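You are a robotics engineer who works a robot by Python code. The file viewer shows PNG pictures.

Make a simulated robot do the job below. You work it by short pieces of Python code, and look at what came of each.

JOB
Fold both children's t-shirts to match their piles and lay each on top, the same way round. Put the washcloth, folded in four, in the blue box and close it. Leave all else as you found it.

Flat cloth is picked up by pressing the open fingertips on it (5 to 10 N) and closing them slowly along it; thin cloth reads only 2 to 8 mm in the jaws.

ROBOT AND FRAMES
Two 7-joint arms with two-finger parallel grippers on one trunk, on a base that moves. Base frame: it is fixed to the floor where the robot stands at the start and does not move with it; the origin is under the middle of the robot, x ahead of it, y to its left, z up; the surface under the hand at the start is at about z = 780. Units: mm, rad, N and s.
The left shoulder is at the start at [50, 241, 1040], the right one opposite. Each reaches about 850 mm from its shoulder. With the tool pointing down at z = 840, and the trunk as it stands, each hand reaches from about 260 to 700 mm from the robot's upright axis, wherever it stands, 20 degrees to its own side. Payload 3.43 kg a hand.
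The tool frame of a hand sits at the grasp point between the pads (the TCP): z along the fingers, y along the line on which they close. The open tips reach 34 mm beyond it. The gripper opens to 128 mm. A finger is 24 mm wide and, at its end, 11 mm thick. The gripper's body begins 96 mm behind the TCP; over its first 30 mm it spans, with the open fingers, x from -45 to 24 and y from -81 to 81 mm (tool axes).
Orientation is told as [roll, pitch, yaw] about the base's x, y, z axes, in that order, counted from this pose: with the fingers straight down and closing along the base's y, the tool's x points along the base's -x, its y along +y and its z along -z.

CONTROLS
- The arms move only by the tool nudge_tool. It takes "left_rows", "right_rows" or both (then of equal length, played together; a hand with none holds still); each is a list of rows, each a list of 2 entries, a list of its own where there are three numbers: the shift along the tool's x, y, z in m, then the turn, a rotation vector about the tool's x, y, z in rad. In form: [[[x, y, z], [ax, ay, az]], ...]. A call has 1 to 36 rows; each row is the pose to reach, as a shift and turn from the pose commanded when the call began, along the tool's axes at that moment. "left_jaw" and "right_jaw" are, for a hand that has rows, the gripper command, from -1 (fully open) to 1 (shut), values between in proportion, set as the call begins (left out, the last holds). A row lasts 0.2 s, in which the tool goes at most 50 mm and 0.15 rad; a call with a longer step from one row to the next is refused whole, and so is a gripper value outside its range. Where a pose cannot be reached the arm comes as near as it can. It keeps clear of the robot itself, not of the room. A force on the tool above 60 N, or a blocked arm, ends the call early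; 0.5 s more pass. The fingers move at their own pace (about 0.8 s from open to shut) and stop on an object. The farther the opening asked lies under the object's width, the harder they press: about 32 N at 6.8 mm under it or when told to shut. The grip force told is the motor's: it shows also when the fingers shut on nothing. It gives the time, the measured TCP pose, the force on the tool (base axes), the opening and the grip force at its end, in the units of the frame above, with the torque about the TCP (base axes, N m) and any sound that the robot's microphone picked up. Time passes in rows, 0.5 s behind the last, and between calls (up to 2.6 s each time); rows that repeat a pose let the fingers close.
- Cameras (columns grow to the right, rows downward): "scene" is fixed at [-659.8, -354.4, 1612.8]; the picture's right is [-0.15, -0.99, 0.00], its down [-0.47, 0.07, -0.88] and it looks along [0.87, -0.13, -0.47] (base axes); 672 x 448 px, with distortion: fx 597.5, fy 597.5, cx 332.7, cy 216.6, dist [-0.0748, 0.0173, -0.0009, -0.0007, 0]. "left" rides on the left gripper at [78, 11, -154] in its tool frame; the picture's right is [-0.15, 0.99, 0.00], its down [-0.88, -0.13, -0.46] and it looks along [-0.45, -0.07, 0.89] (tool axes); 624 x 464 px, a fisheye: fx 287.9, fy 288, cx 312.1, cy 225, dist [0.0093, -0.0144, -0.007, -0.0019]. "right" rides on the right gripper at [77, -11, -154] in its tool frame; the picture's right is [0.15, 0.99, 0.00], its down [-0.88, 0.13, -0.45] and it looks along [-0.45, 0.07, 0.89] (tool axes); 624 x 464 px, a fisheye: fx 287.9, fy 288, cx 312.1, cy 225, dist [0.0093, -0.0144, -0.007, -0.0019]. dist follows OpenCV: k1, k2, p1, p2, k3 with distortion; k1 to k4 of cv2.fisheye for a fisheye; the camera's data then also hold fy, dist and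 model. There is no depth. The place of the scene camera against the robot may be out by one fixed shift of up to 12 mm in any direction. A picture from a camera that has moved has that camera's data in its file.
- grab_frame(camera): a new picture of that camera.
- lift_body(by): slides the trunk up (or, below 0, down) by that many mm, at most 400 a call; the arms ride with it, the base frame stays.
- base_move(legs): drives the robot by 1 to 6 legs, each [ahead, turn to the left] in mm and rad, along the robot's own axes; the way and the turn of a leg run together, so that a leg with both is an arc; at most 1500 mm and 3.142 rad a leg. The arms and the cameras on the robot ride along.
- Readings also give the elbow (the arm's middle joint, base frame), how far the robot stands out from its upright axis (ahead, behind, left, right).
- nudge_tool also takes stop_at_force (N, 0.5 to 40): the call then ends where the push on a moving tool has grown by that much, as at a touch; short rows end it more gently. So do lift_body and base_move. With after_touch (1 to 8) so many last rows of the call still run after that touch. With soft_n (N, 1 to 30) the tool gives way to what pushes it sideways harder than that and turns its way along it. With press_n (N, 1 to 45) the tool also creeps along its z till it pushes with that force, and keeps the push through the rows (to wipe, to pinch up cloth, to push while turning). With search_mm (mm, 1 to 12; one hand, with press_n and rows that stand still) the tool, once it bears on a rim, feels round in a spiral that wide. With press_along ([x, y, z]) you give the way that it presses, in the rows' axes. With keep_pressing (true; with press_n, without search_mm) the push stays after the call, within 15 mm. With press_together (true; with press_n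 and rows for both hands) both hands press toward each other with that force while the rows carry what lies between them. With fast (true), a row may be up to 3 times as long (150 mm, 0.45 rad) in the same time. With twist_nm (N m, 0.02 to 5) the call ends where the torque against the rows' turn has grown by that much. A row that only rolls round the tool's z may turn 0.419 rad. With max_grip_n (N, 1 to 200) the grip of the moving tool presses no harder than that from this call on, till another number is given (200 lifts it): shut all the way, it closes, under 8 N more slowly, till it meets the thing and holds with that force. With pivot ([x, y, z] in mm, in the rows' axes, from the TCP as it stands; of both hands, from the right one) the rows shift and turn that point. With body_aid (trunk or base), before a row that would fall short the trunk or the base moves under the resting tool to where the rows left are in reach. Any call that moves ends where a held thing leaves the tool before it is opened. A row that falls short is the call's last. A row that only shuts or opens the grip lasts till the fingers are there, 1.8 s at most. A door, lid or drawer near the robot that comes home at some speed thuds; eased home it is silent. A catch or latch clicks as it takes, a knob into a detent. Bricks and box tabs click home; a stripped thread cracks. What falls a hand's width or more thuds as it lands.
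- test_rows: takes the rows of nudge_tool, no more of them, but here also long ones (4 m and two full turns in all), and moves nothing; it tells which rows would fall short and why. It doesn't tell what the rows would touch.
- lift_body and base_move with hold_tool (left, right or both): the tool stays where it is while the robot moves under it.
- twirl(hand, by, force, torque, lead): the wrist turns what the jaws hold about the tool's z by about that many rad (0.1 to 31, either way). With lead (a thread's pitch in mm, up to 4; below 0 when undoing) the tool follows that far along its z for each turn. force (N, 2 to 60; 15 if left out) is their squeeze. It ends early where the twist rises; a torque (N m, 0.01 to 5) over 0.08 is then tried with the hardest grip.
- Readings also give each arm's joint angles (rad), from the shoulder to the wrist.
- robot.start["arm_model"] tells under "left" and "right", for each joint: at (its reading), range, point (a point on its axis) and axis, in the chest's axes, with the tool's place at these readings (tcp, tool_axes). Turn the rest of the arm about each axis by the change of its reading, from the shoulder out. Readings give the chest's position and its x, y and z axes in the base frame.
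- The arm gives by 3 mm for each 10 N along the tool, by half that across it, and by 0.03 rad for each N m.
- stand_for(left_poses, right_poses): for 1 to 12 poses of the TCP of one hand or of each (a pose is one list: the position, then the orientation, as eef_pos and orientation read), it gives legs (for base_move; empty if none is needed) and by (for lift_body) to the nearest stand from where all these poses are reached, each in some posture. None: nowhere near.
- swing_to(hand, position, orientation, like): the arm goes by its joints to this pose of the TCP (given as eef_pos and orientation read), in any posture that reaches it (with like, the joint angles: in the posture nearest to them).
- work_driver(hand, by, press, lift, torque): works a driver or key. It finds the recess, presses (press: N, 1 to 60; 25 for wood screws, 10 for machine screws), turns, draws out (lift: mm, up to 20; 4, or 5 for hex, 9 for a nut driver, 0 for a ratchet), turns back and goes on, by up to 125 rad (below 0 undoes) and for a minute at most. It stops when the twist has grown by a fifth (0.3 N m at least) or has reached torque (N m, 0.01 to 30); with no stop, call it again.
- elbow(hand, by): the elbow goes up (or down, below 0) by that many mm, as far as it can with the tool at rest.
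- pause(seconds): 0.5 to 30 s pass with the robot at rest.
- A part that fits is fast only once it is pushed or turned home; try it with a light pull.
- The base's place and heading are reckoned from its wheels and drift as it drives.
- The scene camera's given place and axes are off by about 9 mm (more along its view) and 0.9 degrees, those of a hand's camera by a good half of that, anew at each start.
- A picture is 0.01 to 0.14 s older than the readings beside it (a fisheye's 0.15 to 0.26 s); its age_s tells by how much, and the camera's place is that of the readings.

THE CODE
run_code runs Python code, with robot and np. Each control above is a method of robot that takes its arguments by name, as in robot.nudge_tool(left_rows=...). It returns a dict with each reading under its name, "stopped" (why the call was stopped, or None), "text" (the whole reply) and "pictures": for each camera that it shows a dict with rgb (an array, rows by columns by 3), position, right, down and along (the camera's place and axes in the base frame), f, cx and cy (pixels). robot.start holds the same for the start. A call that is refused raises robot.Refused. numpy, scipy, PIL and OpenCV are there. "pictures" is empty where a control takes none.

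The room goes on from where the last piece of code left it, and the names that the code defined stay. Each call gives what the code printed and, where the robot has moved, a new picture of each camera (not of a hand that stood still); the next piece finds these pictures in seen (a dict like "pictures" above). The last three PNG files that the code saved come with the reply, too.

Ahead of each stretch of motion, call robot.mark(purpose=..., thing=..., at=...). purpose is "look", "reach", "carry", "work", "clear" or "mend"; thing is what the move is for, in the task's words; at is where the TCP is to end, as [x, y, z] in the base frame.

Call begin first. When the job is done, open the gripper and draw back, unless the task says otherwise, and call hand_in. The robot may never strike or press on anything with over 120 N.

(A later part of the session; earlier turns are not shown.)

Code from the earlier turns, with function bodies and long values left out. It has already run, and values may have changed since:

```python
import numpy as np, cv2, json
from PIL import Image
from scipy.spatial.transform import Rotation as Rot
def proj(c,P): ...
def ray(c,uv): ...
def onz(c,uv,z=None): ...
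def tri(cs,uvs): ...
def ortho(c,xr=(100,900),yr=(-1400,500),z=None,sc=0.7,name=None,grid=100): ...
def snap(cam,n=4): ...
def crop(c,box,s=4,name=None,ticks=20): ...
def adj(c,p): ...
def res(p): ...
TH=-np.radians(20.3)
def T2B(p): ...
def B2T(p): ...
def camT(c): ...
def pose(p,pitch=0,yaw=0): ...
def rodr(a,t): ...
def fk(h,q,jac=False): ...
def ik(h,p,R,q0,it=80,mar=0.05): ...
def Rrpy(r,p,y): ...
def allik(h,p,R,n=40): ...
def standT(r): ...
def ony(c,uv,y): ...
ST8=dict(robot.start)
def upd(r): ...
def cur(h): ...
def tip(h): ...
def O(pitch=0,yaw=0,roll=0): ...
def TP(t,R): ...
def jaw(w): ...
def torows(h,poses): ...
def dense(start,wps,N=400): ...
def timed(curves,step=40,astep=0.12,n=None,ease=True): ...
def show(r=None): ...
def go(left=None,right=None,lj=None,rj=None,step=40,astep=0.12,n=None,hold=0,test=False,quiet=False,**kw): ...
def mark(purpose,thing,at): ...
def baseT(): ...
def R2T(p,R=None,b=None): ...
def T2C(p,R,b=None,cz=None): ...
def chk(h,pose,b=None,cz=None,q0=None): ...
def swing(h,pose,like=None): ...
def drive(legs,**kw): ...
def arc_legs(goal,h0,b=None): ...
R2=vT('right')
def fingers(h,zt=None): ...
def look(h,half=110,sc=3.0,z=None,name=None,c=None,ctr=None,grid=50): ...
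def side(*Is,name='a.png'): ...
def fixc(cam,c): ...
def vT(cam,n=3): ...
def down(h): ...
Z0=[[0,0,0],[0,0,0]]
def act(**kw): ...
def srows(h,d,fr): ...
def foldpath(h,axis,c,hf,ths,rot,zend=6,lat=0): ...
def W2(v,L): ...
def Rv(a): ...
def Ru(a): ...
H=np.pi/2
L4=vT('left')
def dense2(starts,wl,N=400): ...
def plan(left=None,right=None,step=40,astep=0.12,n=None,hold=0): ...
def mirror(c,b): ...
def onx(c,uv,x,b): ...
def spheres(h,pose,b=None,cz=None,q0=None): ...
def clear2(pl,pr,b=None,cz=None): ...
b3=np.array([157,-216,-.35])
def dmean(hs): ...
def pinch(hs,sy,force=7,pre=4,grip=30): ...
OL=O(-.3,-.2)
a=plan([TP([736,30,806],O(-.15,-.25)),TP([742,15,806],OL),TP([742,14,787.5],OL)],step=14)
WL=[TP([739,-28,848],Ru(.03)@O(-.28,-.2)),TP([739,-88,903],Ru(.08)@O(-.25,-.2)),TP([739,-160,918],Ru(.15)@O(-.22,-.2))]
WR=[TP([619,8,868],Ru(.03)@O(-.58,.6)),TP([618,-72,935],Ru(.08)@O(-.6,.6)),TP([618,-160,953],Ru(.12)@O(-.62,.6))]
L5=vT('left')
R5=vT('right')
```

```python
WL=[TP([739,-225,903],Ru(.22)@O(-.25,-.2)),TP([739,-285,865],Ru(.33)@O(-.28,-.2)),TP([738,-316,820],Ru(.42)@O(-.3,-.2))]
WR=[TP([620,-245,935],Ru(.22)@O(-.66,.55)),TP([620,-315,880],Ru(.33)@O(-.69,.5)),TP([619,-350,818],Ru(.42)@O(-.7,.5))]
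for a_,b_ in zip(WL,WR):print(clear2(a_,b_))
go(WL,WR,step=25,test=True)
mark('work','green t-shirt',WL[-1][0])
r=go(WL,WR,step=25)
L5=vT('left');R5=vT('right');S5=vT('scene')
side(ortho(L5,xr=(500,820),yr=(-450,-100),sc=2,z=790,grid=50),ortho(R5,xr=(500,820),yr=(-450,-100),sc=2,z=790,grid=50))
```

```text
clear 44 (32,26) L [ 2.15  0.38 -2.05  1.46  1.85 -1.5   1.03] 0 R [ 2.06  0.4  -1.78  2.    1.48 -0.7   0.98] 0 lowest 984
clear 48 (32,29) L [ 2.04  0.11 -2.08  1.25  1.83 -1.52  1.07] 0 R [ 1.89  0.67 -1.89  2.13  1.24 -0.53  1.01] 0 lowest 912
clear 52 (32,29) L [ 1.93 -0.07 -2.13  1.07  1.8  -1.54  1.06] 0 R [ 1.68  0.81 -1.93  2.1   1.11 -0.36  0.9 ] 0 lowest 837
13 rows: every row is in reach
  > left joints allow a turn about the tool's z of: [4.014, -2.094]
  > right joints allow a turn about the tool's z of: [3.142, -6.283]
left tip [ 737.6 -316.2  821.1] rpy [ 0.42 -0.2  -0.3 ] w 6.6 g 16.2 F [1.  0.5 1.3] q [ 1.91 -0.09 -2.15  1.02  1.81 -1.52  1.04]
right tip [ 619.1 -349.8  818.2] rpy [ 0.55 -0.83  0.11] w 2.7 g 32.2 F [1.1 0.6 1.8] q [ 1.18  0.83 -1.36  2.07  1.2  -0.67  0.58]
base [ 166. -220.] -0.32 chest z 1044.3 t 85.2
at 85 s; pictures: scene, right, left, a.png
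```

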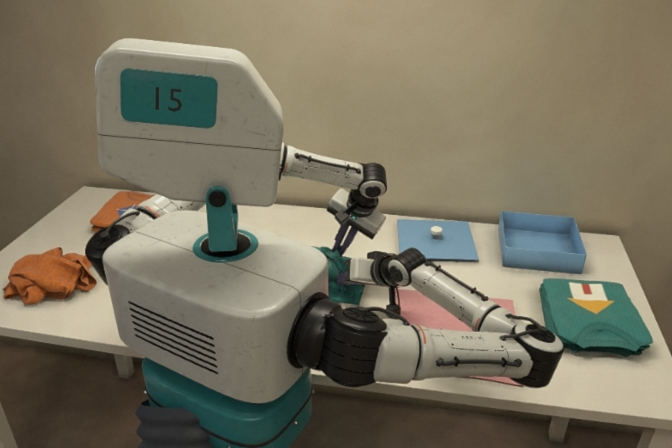

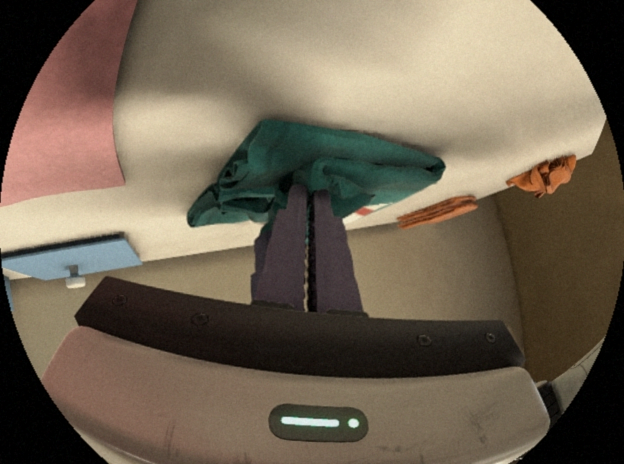

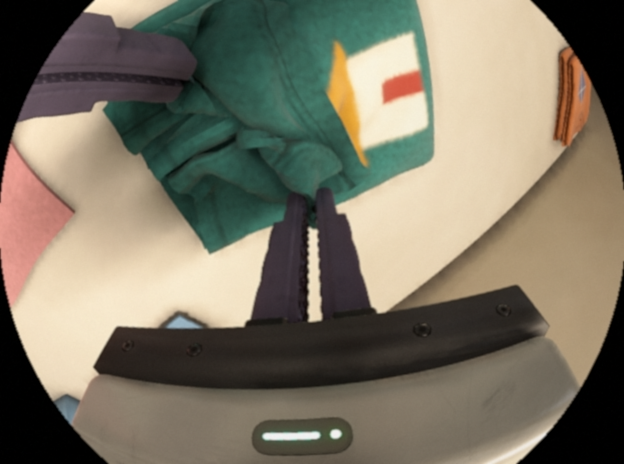

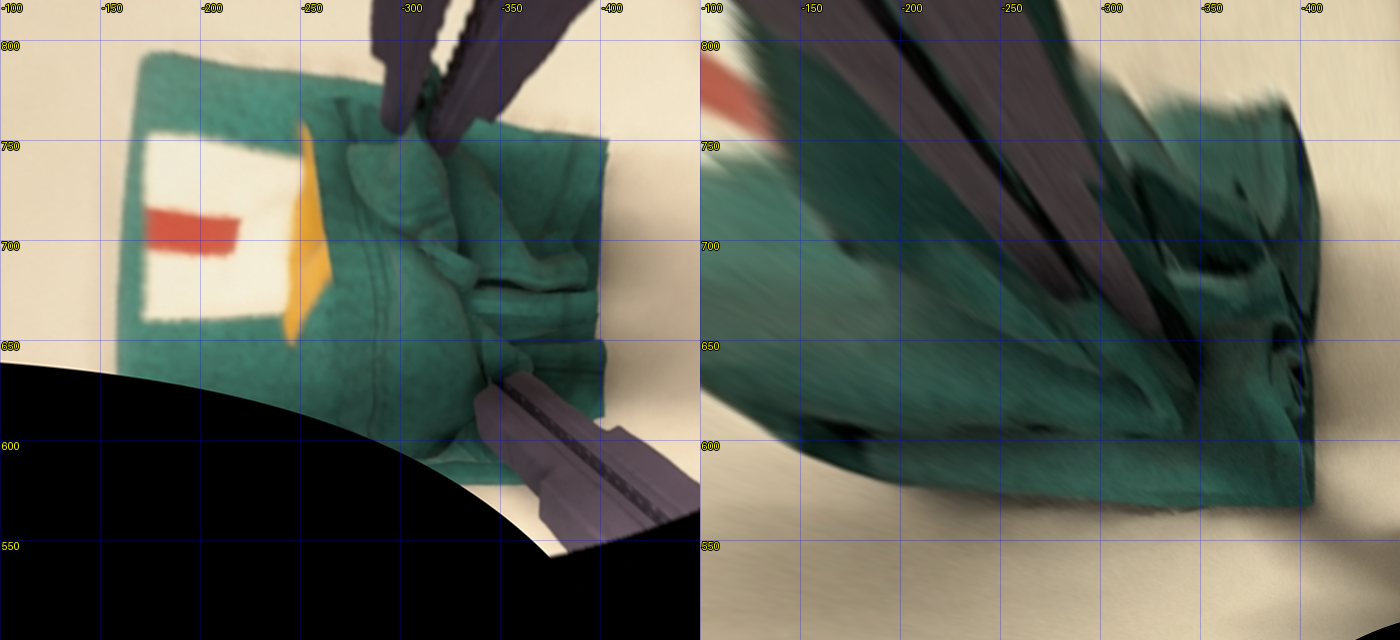

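```python
print(B2T(ST8['right_elbow']),B2T(ST8['left_elbow']))
tl=tip('left');tr=tip('right');Rl=cur('left')[1];Rr=cur('right')[1]
WL=[TP(tl-30*Rl[:,2]+[0,0,5],Rl),TP([700,-300,905],Ru(.2)@O(-.3,-.1))]
WR=[TP(tr-25*Rr[:,2]+[0,0,18],Rr),TP([590,-470,920],Ru(.1)@O(-.4,.7))]
for a_,b_ in zip(WL,WR):print(clear2(a_,b_))
a=plan(WL,WR,step=30)
for k in a: a[k]=[Z0,Z0]+a[k]
print(robot.test_rows(**a)['text'])
mark('clear','green t-shirt',WL[-1][0])
r=act(**a,left_jaw=jaw(36),right_jaw=jaw(30))
L5=vT('left');R5=vT('right');S5=vT('scene')
side(ortho(L5,xr=(500,820),yr=(-450,-100),sc=2,z=795,grid=50),ortho(R5,xr=(500,820),yr=(-450,-100),sc=2,z=795,grid=50))
```

```text
[ 263.   -731.17  963.  ] [ 547.73 -137.51 1137.  ]
clear 57 (32,29) L [ 1.97 -0.09 -2.1   1.05  1.83 -1.58  1.06] 0 R [ 1.76  0.89 -1.93  2.16  1.29 -0.39  0.76] 0 lowest 870
clear 93 (16,26) L [ 2.15  0.17 -2.02  1.43  1.87 -1.49  1.3 ] 0 R [ 2.01  0.83 -1.75  1.84  1.98 -1.17 -0.03] 0 lowest 1009
every row is in reach
  > left joints allow a turn about the tool's z of: [4.189, -1.92]
  > right joints allow a turn about the tool's z of: [2.967, -2.967]
left tip [ 700.5 -299.6  905.5] rpy [ 0.21 -0.27 -0.16] w 35.9 g 0.0 F [-0.8 -2.   1.9] q [ 2.15  0.15 -2.02  1.39  1.88 -1.49  1.27]
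right tip [ 589.2 -470.7  919.9] rpy [ 0.09 -0.47  0.67] w 29.6 g 0.0 F [-0.1  0.1 -0.8] q [ 1.64  0.82 -1.28  1.82  1.77 -1.42  0.03]
base [ 166. -220.] -0.32 chest z 1043.2 t 88.3
at 88 s; pictures: scene, right, left, a.png
```

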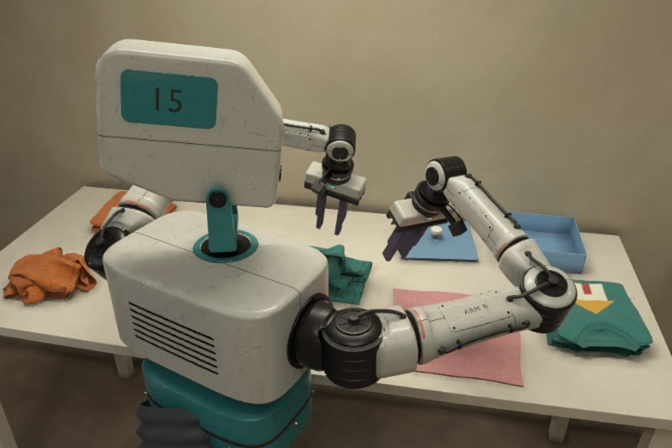

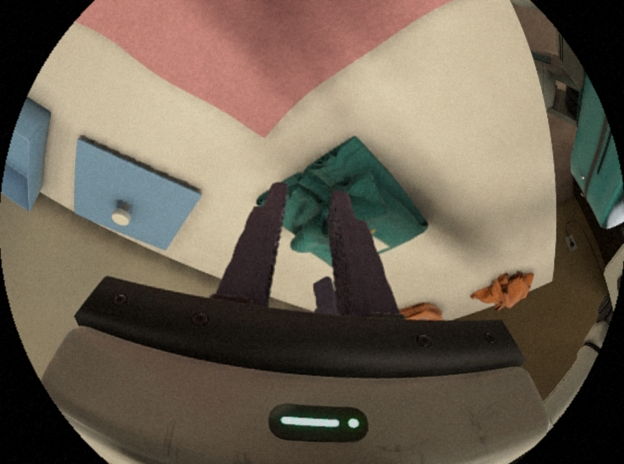

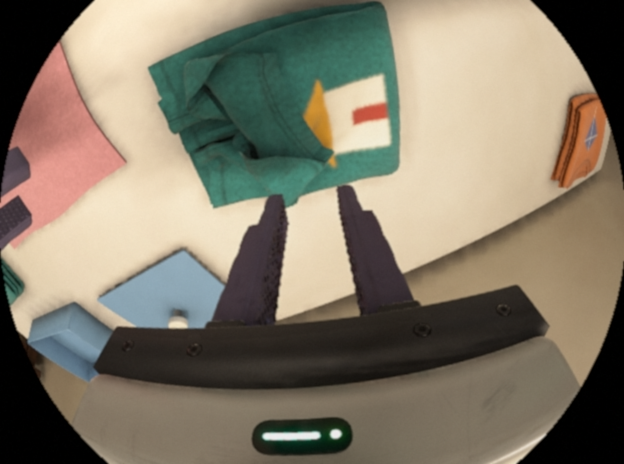

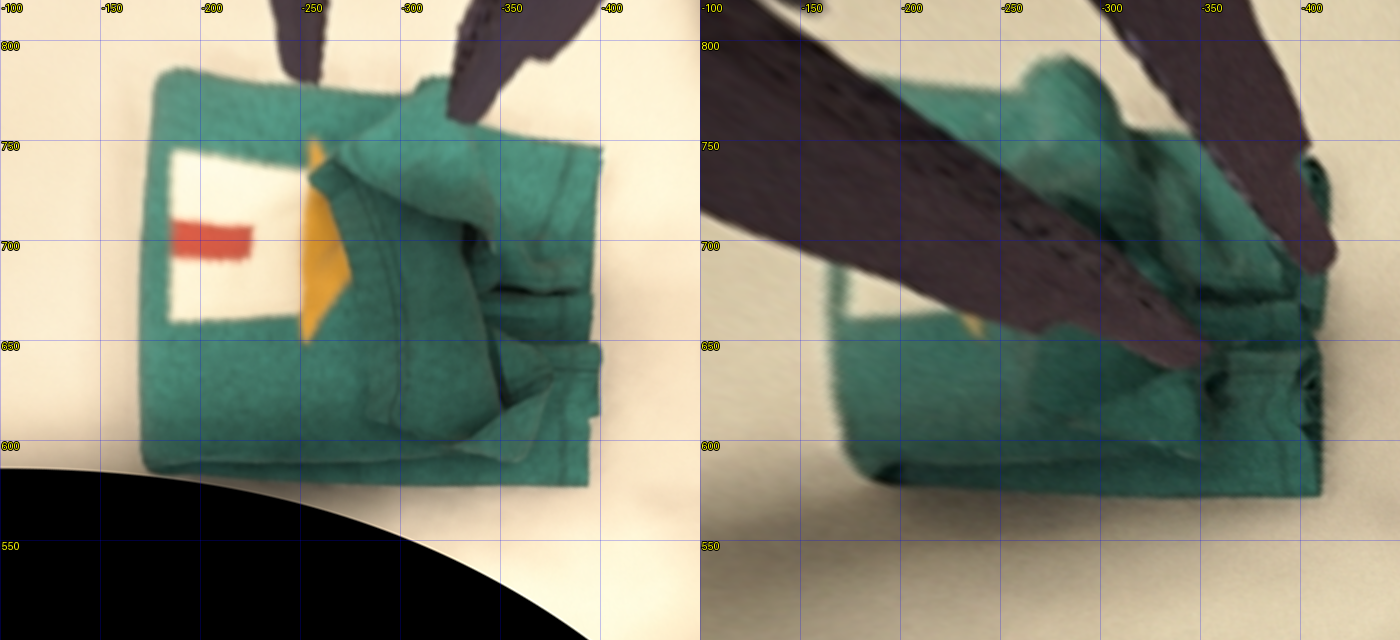

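```python
L5=vT('left',6);R5=vT('right',6)
def enh(I,g=1.6):
    a=np.asarray(I).astype(float);return Image.fromarray(np.clip(a*g,0,255).astype(np.uint8))
enh(crop(L5,(140,0,410,220),5,ticks=10)).save('a.png')
side(enh(crop(R5,(245,125,440,280),5,ticks=10),2.2),enh(crop(S5,(305,235,380,310),7,ticks=10)),name='b.png')
```

```text
at 88 s; pictures: a.png, b.png
```

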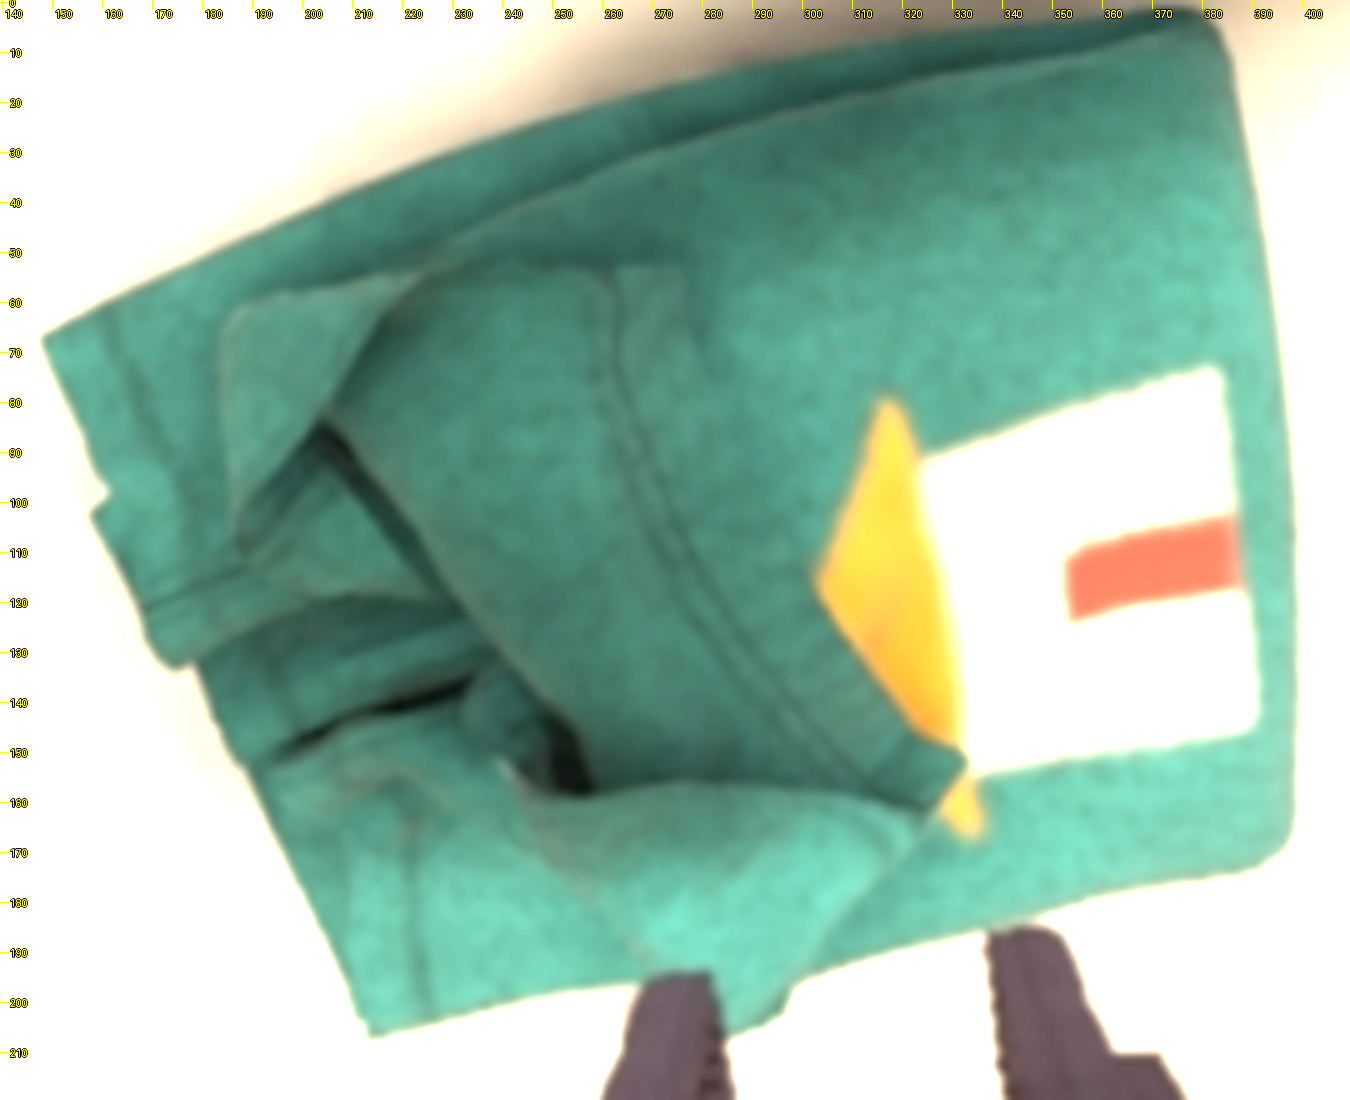

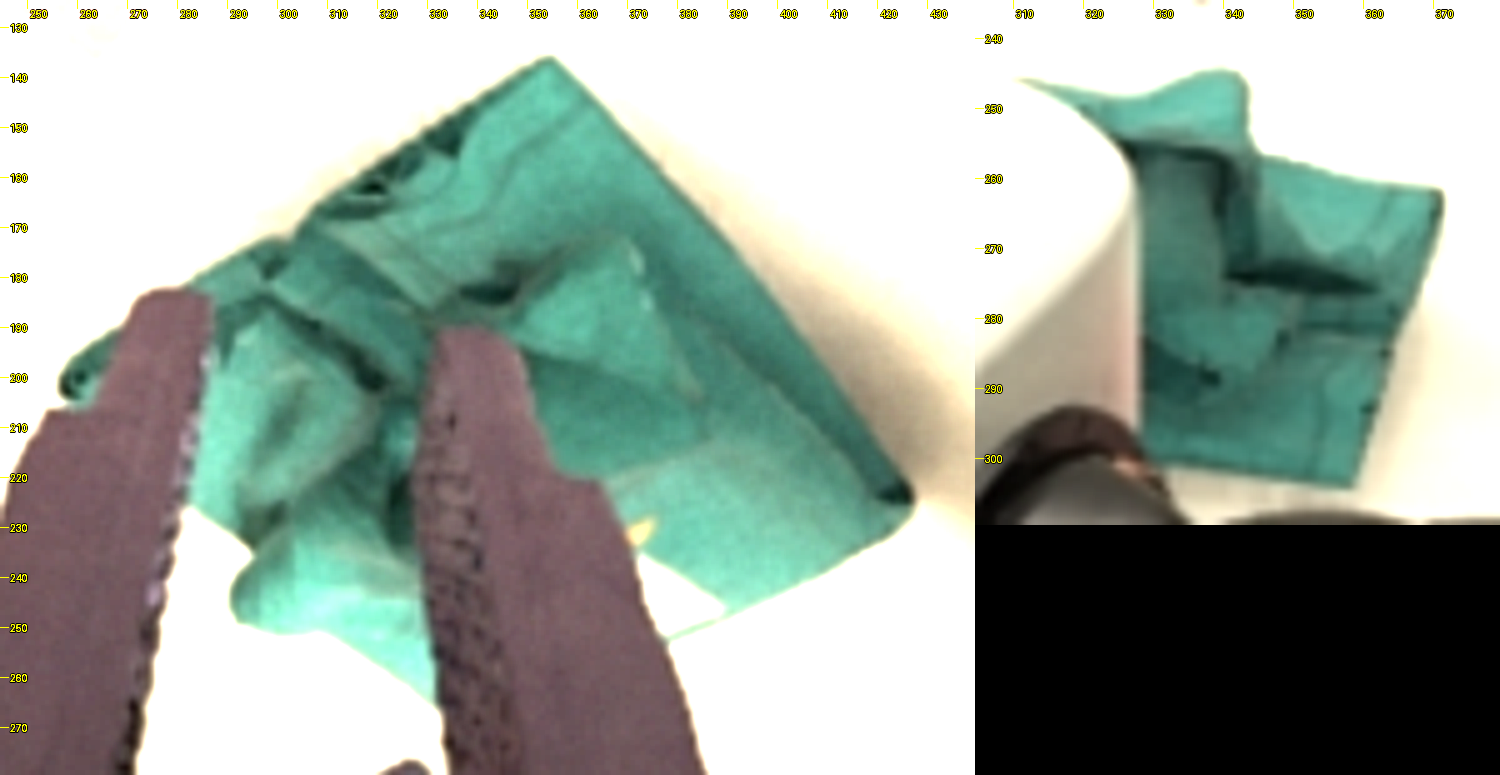

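```python
mark('reach','green t-shirt',[610,-185,880])
r=drive([[0,0.49]])
OL=Ru(-.08)@O(-.3,0);OR=Ru(-.08)@O(.15,np.pi)
WL=[TP([640,-90,905],O(-.3,.2)),TP([612,-160,885],O(-.3,.05)),TP([612,-183,850],OL)]
WR=[TP([715,-270,915],O(-.15,1.9)),TP([762,-215,890],O(.1,2.8)),TP([768,-191,850],OR)]
for a_,b_ in zip(WL,WR):print(clear2(a_,b_))
go(WL,WR,astep=.13,test=True)
```

```text
left tip [675.6 -34.  905.1] rpy [ 0.21 -0.27  0.33] w 35.9 g 0.1 F [ 0.1 -0.9  1.6] q [ 2.15  0.15 -2.02  1.39  1.88 -1.49  1.27]
right tip [ 659.  -237.2  919.5] rpy [ 0.09 -0.47  1.16] w 29.6 g 0.2 F [ 0.9  0.3 -0.3] q [ 1.64  0.82 -1.28  1.82  1.77 -1.42  0.03]
base [ 159. -216.] 0.175 chest z 1043.2 t 90.2
clear 90 (16,29) L [ 2.18  0.29 -1.93  1.69  1.85 -1.29  1.33] 0 R [ 1.93  0.52 -1.72  1.27  1.99 -1.61 -0.97] 0 lowest 1023
clear 71 (14,29) L [ 2.16  0.16 -1.89  1.73  1.83 -1.23  1.37] 0 R [ 1.88  0.21 -1.76  1.01  1.8  -1.6  -1.85] 0 lowest 1003
clear 56 (16,39) L [ 2.09  0.16 -1.91  1.77  1.75 -1.11  1.39] 0 R [ 1.83  0.13 -1.81  0.99  1.73 -1.53 -2.14] 0 lowest 962
18 rows: every row is in reach
at 90 s; pictures: scene, right, left
```

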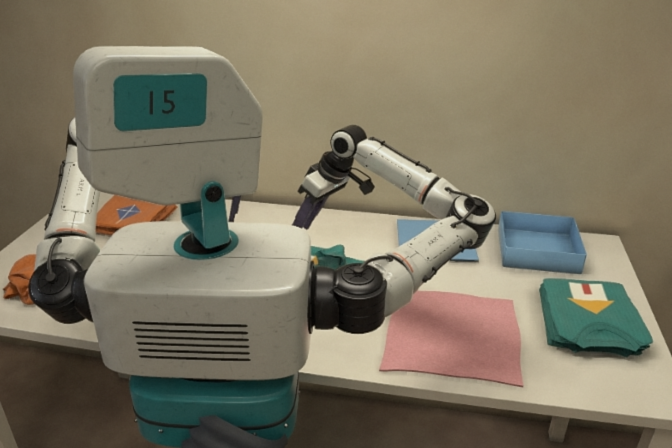

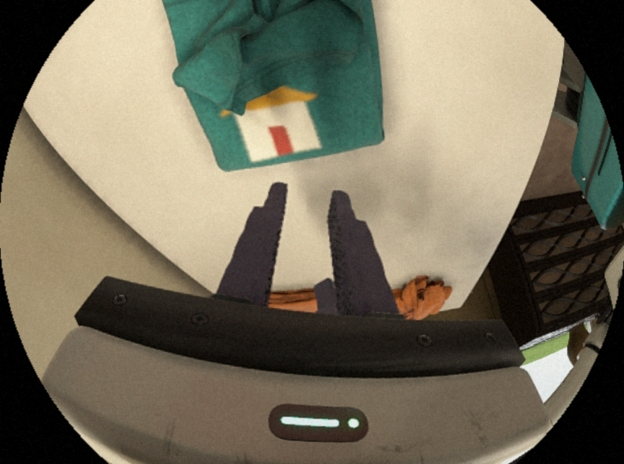

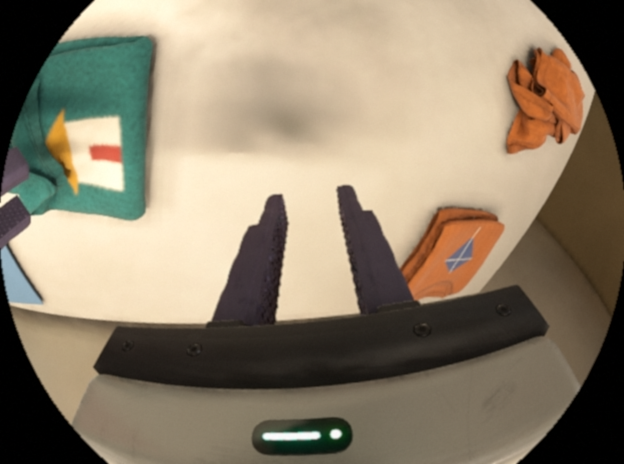

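```python
L5=vT('left');R5=vT('right')
print(tri([L5,R5],[(120,117),(320.5,149)]),tri([L5,R5],[(123.5,191),(250.5,162)]),tri([L5,R5],[(90,146),(285,126)]))
mark('reach','green t-shirt',WL[-1][0])
go(WL,WR,astep=.13,lj=55,rj=55)
L6=vT('left');R6=vT('right')
side(look('left',c=L6,z=792,half=110,sc=3),look('right',c=R6,z=792,half=110,sc=3))
```

```text
(array([ 653.49, -195.59,  813.09]), [0.23507150233284227, 0.23507150233295757]) (array([ 731.81, -198.41,  814.07]), [0.09462166887251863, 0.09462166887265139]) (array([ 682.22, -231.94,  811.09]), [0.3383651461119693, 0.33836514611205387])
  > left joints allow a turn about the tool's z of: [4.363, -2.269]
  > right joints allow a turn about the tool's z of: [5.061, -0.873]
left tip [ 612.1 -182.4  850.3] rpy [-0.08 -0.3   0.03] w 55.0 g 0.1 F [-0.4 -1.2  0.5] q [ 2.08  0.16 -1.9   1.77  1.74 -1.11  1.4 ]
right tip [ 768.  -190.4  850.1] rpy [ 0.08  0.15 -3.13] w 55.0 g 0.1 F [0.5 1.8 1.6] q [ 1.69  0.14 -1.53  0.99  1.47 -1.68 -2.13]
base [ 159. -216.] 0.177 chest z 1043.9 t 94.2
at 94 s; pictures: scene, right, left, a.png
```

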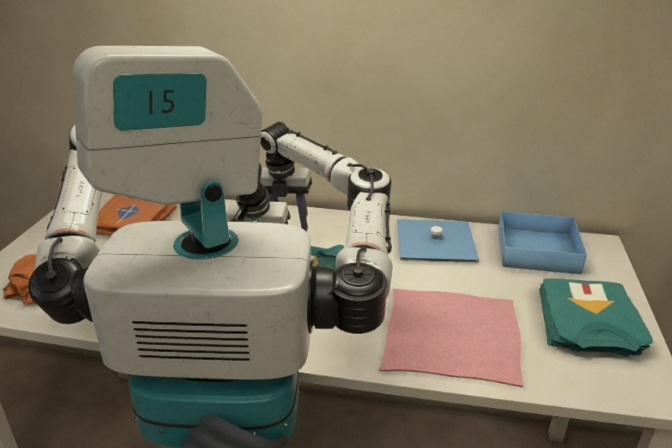

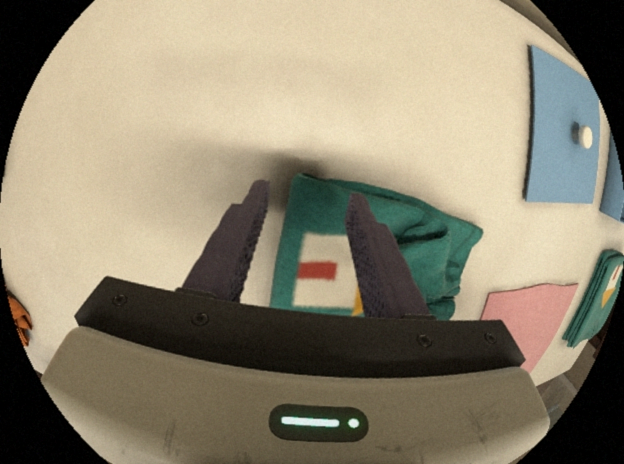

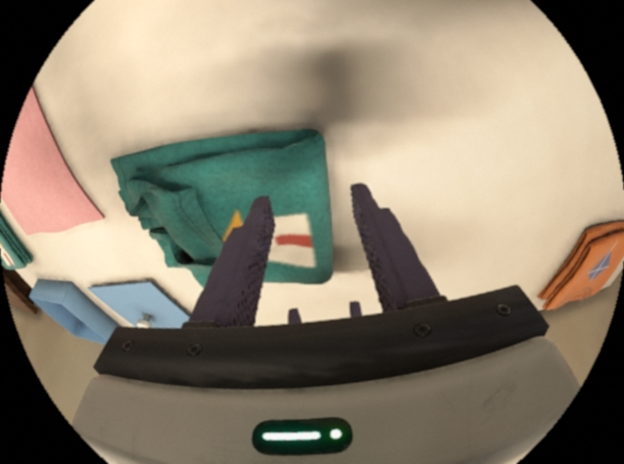

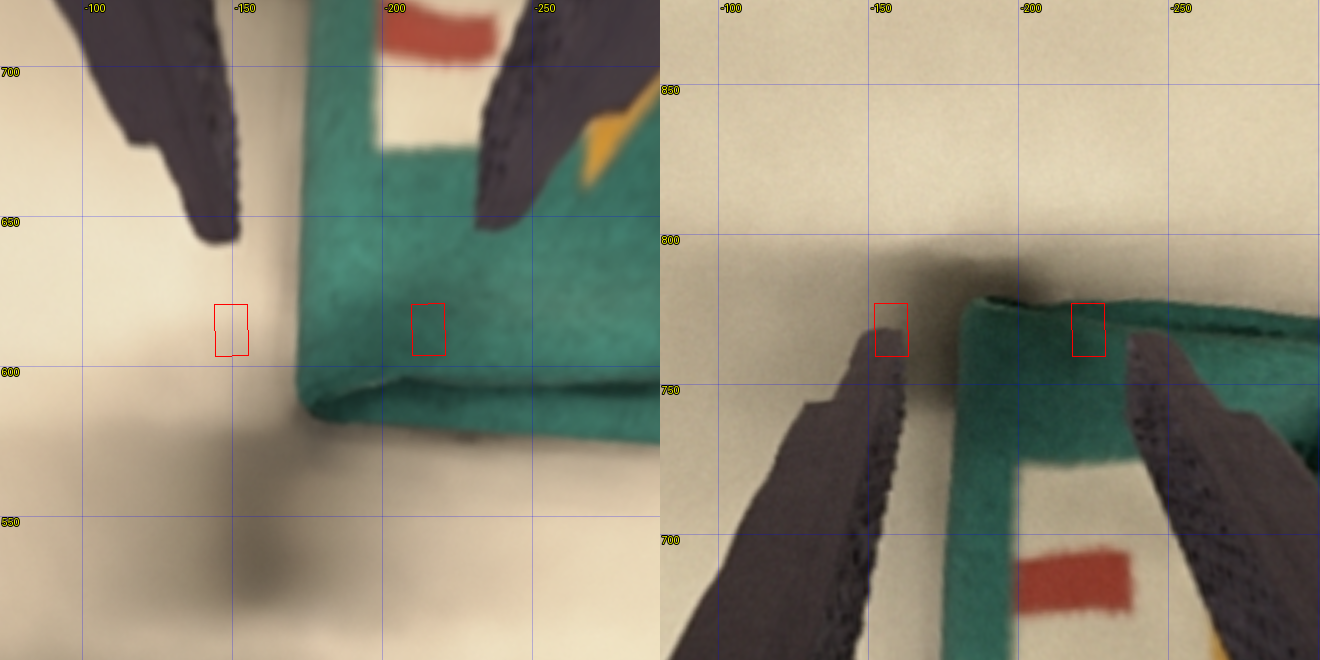

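```python
go(left=[TP([612,-188,815],OL),TP([612,-188,794],OL)],right=[TP([760,-197,815],OR),TP([760,-197,792],OR)],step=20,quiet=True)
print(ST8['left_contact_force'],ST8['right_contact_force'])
r=pinch(['left','right'],[-16,16],force=8)
```

```text
[-0.3, -1.2, 3.4] [0.1, 1.3, 2.1]
pressed [('left', 789.8, 3.4), ('right', 787.8, 4.0)]
 more left 787.4 7.5
 more right 786.6 7.4
  > left joints allow a turn about the tool's z of: [4.363, -1.571]
  > right joints allow a turn about the tool's z of: [5.236, -0.873]
left tip [ 613.1 -204.   788.9] rpy [-0.09 -0.3   0.03] w 8.6 g 18.8 F [1.5 0.2 7.8] q [ 1.98  0.07 -1.98  1.74  1.63 -1.02  1.49]
right tip [ 760.8 -212.   788.2] rpy [ 0.08  0.16 -3.13] w 7.4 g 26.4 F [-0.7  2.   7.5] q [ 1.58  0.25 -1.55  1.17  1.4  -1.59 -2.06]
base [ 159. -216.] 0.177 chest z 1042.2 t 100.0
at 100 s; pictures: scene, right, left
```

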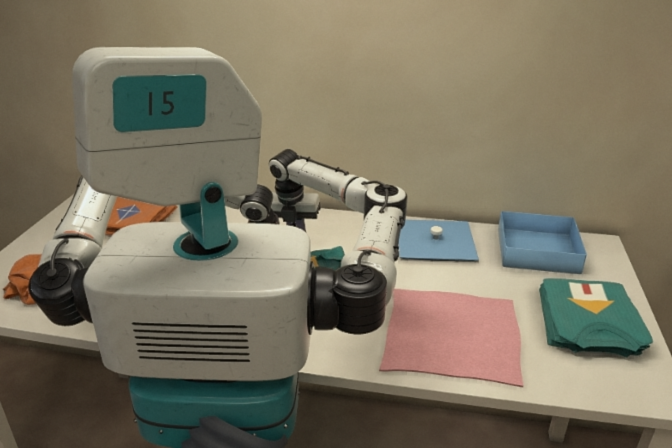

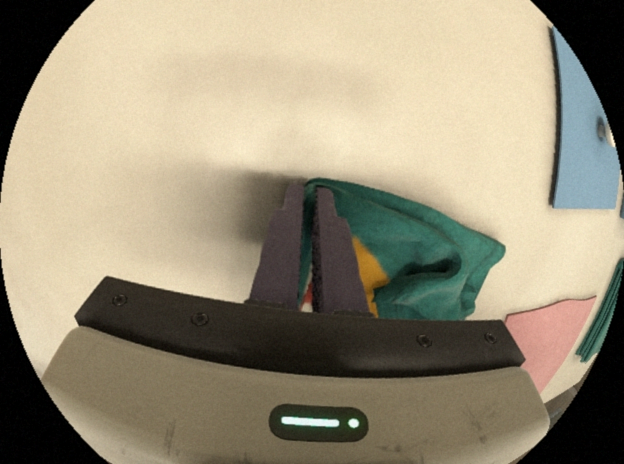

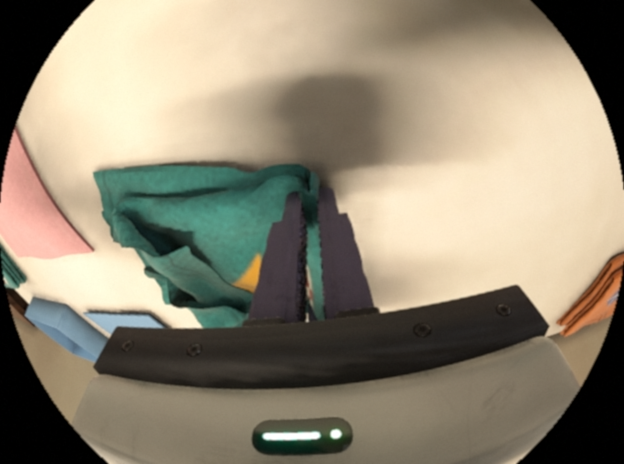

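```python
def Rz(a): return Rot.from_euler('z',a).as_matrix()
def pair(ctr,ang,ref=None,pre=np.eye(3)):
    "both hands moved as one: tips' middle to ctr, turned by ang about z from ref"
    tl,Rl,tr,Rr=(tip('left'),cur('left')[1],tip('right'),cur('right')[1]) if ref is None else ref
    c=(tl+tr)/2;M=pre@Rz(ang)
    return TP(np.array(ctr)+M@(tl-c),M@Rl),TP(np.array(ctr)+M@(tr-c),M@Rr)
def ref(): return (tip('left'),cur('left')[1],tip('right'),cur('right')[1])
REF=ref()
W=[pair([685,-212,860],0),pair([680,-215,960],0),pair([668,-195,1040],-.15),pair([655,-160,1080],-.65),pair([650,-150,1085],-1.14)]
for a_,b_ in W:print(clear2(a_,b_))
WL=[w[0] for w in W];WR=[w[1] for w in W]
go(WL,WR,step=30,astep=.1,test=True)
mark('carry','green t-shirt',WL[-1][0])
r=go(WL,WR,step=30,astep=.1,lj=0,rj=0)
```

```text
clear 55 (16,39) L [ 2.1   0.09 -1.88  1.71  1.79 -1.13  1.4 ] 0 R [ 1.86  0.24 -1.8   1.15  1.72 -1.53 -2.1 ] 0 lowest 972
clear 31 (16,39) L [ 2.24  0.11 -1.75  1.59  1.98 -1.3   1.27] 0 R [ 2.    0.19 -1.72  1.01  1.78 -1.72 -2.18] 0 lowest 1072
clear 27 (16,39) L [ 2.32  0.22 -1.67  1.52  2.1  -1.45  1.  ] 0 R [ 2.11  0.05 -1.69  0.73  1.82 -1.89 -2.15] 0 lowest 1147
clear 65 (16,40) L [ 2.28  0.4  -1.61  1.42  2.19 -1.58  0.3 ] 0 R [ 2.27 -0.14 -2.15  0.48  2.27 -1.96 -1.82] 0 lowest 1178
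clear 74 (14,31) L [ 2.17  0.35 -1.56  1.13  2.22 -1.75 -0.36] 0 R [ 2.38 -0.12 -2.35  0.62  2.54 -1.96 -1.32] 0 lowest 1158
21 rows: every row is in reach
  > left joints allow a turn about the tool's z of: [2.793, -3.665]
  > right joints allow a turn about the tool's z of: [4.363, -1.745]
left tip [ 624.1  -83.4 1082.1] rpy [-0.1  -0.29 -1.11] w 8.2 g 17.2 F [-1.2 -1.2 -0.4] q [ 2.09  0.34 -1.41  1.13  2.11 -1.81 -0.31]
right tip [ 678.4 -219.4 1080.1] rpy [0.08 0.16 2.02] w 6.6 g 24.6 F [0.5 0.6 0. ] q [ 2.3  -0.04 -2.04  0.66  2.26 -2.01 -1.22]
base [ 159. -216.] 0.177 chest z 1042.7 t 104.7
at 105 s; pictures: scene, right, left
```

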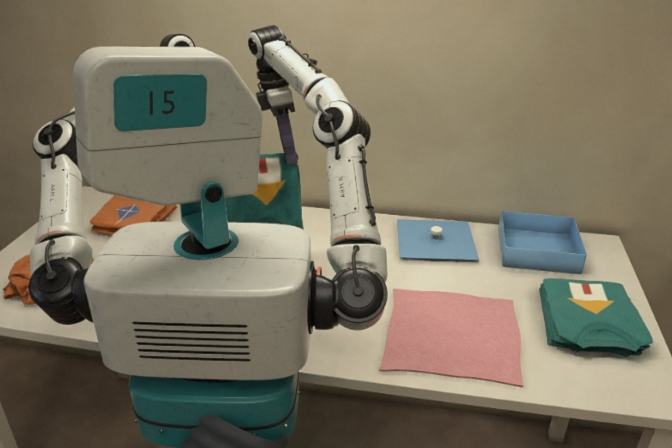

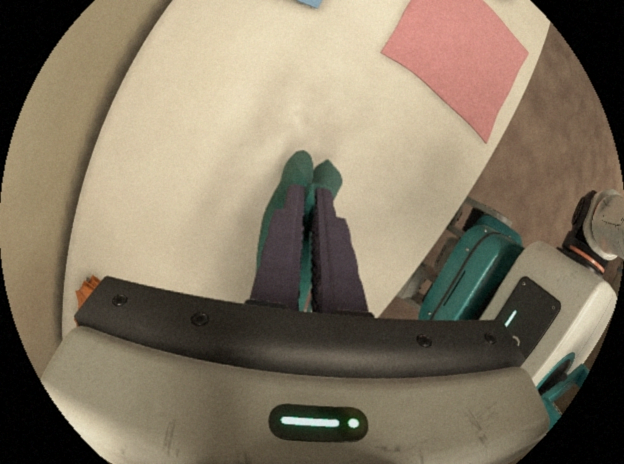

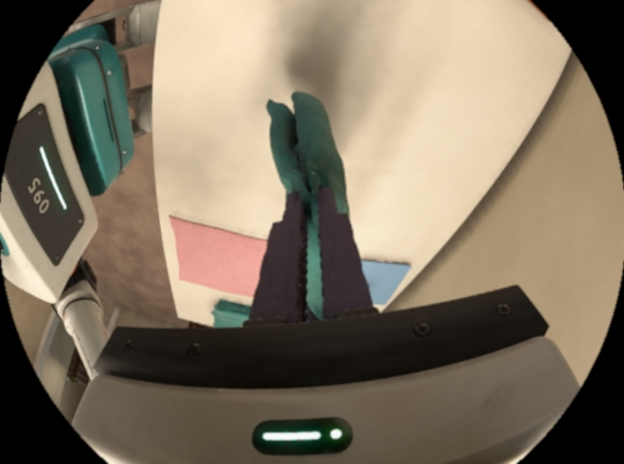

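```python
S5=vT('scene')
def onu(c,uv,u):
    d=ray(c,uv);t=(u-c['position'][0])/d[:,0];return c['position']+d*t[:,None]
print('feet',onz(S5,[(557,441),(125,377)],0))
print('front leg',onu(S5,[(643,432),(655,432),(638,447)],375))
print(ST8['stands out'])
L5=vT('left');R5=vT('right')
side(enh(crop(R5,(400,170,560,330),4),1.8),enh(crop(L5,(30,0,180,200),4),1.5))
crop(S5,(200,130,330,240),7,'b.png')
print(standT(robot.stand_for(left_poses=[[*T2B([723,-856,860]),0,0,TH-H]],right_poses=[[*T2B([733,-1004,860]),0,0,TH+H]])))
```

```text
feet [[  969.85 -1054.65     0.  ]
 [  972.47   533.99     0.  ]]
front leg [[  375.   -1013.2    700.72]
 [  375.   -1035.33   704.68]
 [  375.   -1014.9    657.13]]
[580.0, 280.0, 400.0, 300.0]
None
at 112 s; pictures: scene, a.png, b.png
```

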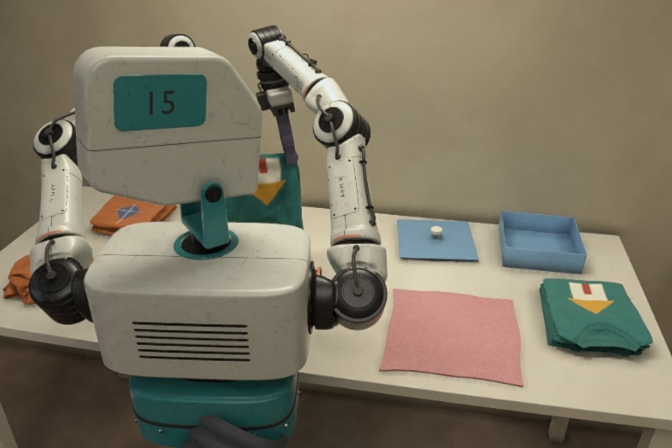

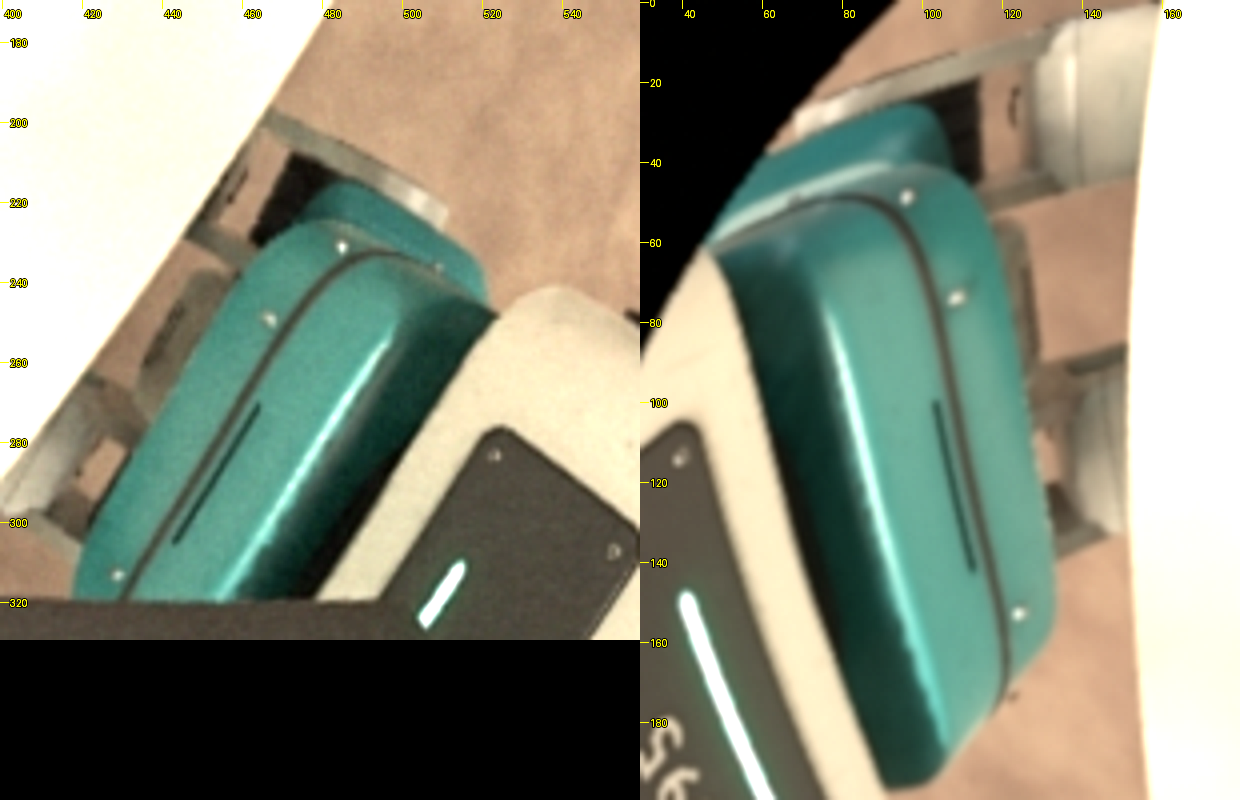

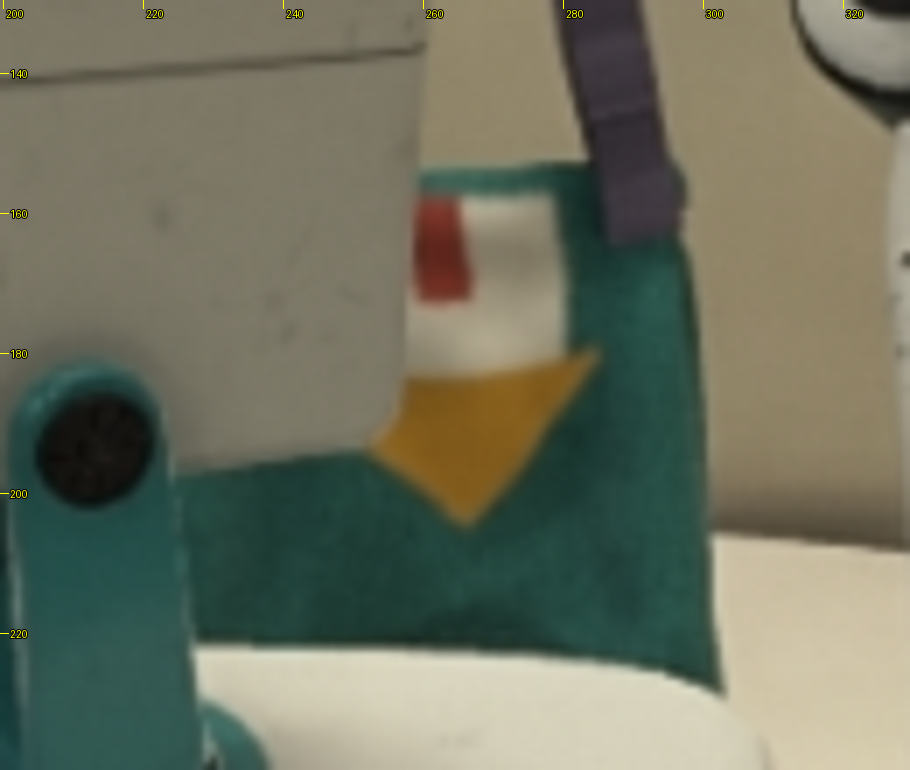

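```python
print(onz(R2,[(22,236),(22,226)],0))
side(enh(crop(L4,(0,240,160,440),4),1.3),enh(crop(L5,(40,280,240,400),4),1.3))
```

```text
[[ 2280.59 -3383.96     0.  ]
 [ 2101.8  -3213.01     0.  ]]
at 112 s; pictures: a.png
```

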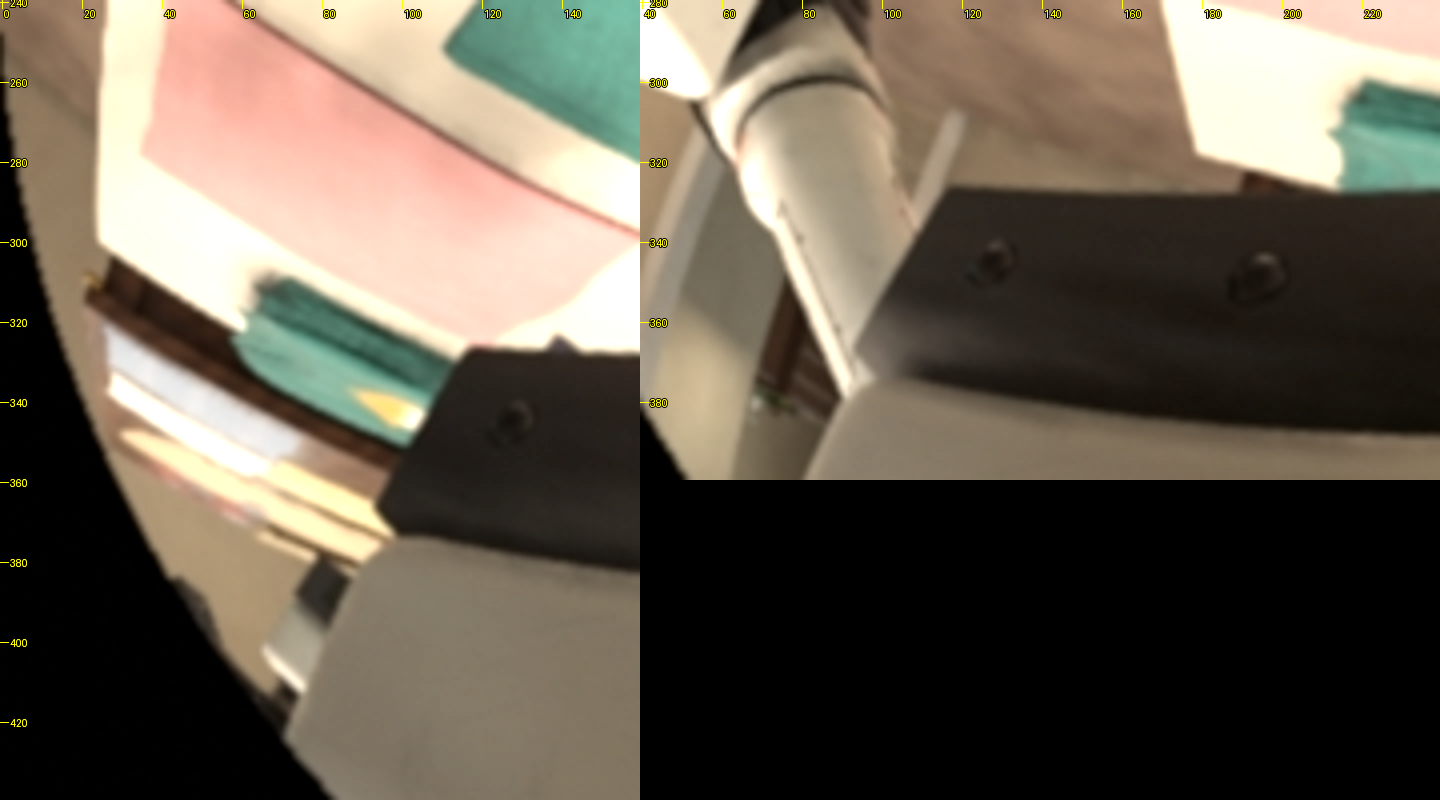

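```python
def after(b,legs):
    x,y,h=b
    for a,t in legs:
        if abs(t)<1e-6: x+=a*np.cos(h);y+=a*np.sin(h)
        else: x+=a/t*(np.sin(h+t)-np.sin(h));y+=a/t*(np.cos(h)-np.cos(h+t));h+=t
    return np.array([x,y,h])
bB=np.array([172,-775,-.22])
l1=[[-150,-1.5-baseT()[2]]];b1=after(baseT(),l1)
legs=l1+arc_legs(bB,-1.5,b1)[1:];print(legs,after(baseT(),legs))
mark('carry','green t-shirt',R2T([500,-20,1115],b=bB))
r=drive(legs)
```

```text
[[-150, np.float64(-1.677301838154849)], [np.float64(550.6557915038912), 0], [np.float64(129.23611274312634), np.float64(1.28)]] [ 172.   -775.     -0.22]
left tip [ 631.7 -846.5 1081.7] rpy [-0.1  -0.29 -1.52] w 8.2 g 17.3 F [-0.1  0.3  0.6] q [ 2.08  0.35 -1.41  1.14  2.11 -1.81 -0.31]
right tip [ 627.8 -992.8 1079.7] rpy [0.08 0.16 1.6 ] w 6.6 g 24.3 F [-1.   1.5  0. ] q [ 2.29 -0.05 -2.03  0.65  2.25 -2.02 -1.22]
base [ 154. -783.] -0.231 chest z 1042.7 t 122.9
at 123 s; pictures: scene, right, left
```

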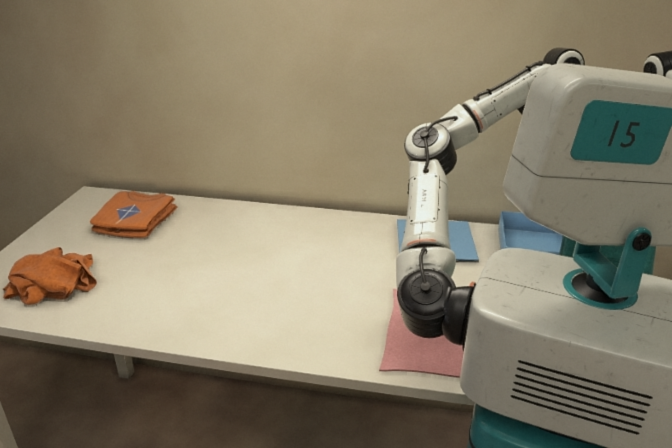

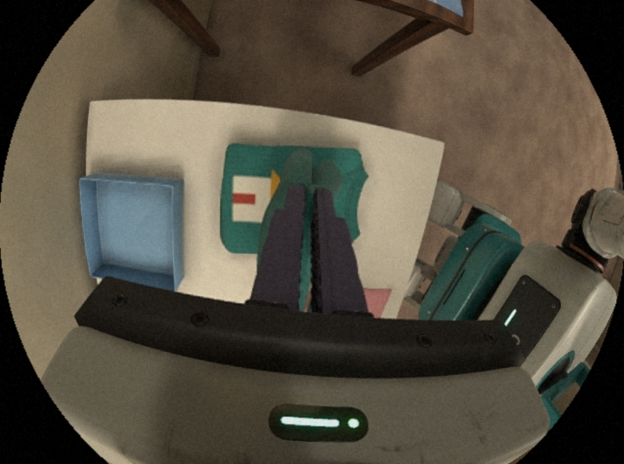

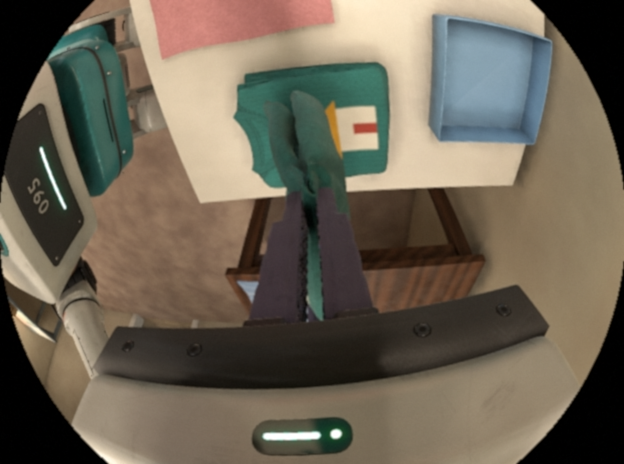

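```python
L7=vT('left',4);R7=vT('right',4);S7=vT('scene',4)
print('house',tri([L7,R7],[(375.5,107),(232.5,221.5)]),tri([L7,R7],[(378,149),(232.5,176.5)]))
side(ortho(L7,xr=(320,800),yr=(-1110,-760),sc=2,z=811,grid=50),ortho(R7,xr=(320,800),yr=(-1110,-760),sc=2,z=811,grid=50))
side(enh(crop(L7,(230,50,400,220),4,ticks=10),1.4),enh(crop(R7,(215,130,385,270),4,ticks=10),1.8),name='b.png')
print(onz(L7,[(201,203),(515,184)]),onz(R7,[(444,143),(90,101)]))
```

```text
house (array([ 711.56, -880.26,  817.91]), [2.2747664678173574, 2.2747664678172606]) (array([ 717.47, -955.81,  817.15]), [0.846980791812364, 0.8469807918124259])
[[  344.51 -1074.24   780.  ]
 [ 1046.77 -1064.38   780.  ]] [[  340.44 -1079.07   780.  ]
 [ 1033.76 -1070.69   780.  ]]
at 124 s; pictures: a.png, b.png
```

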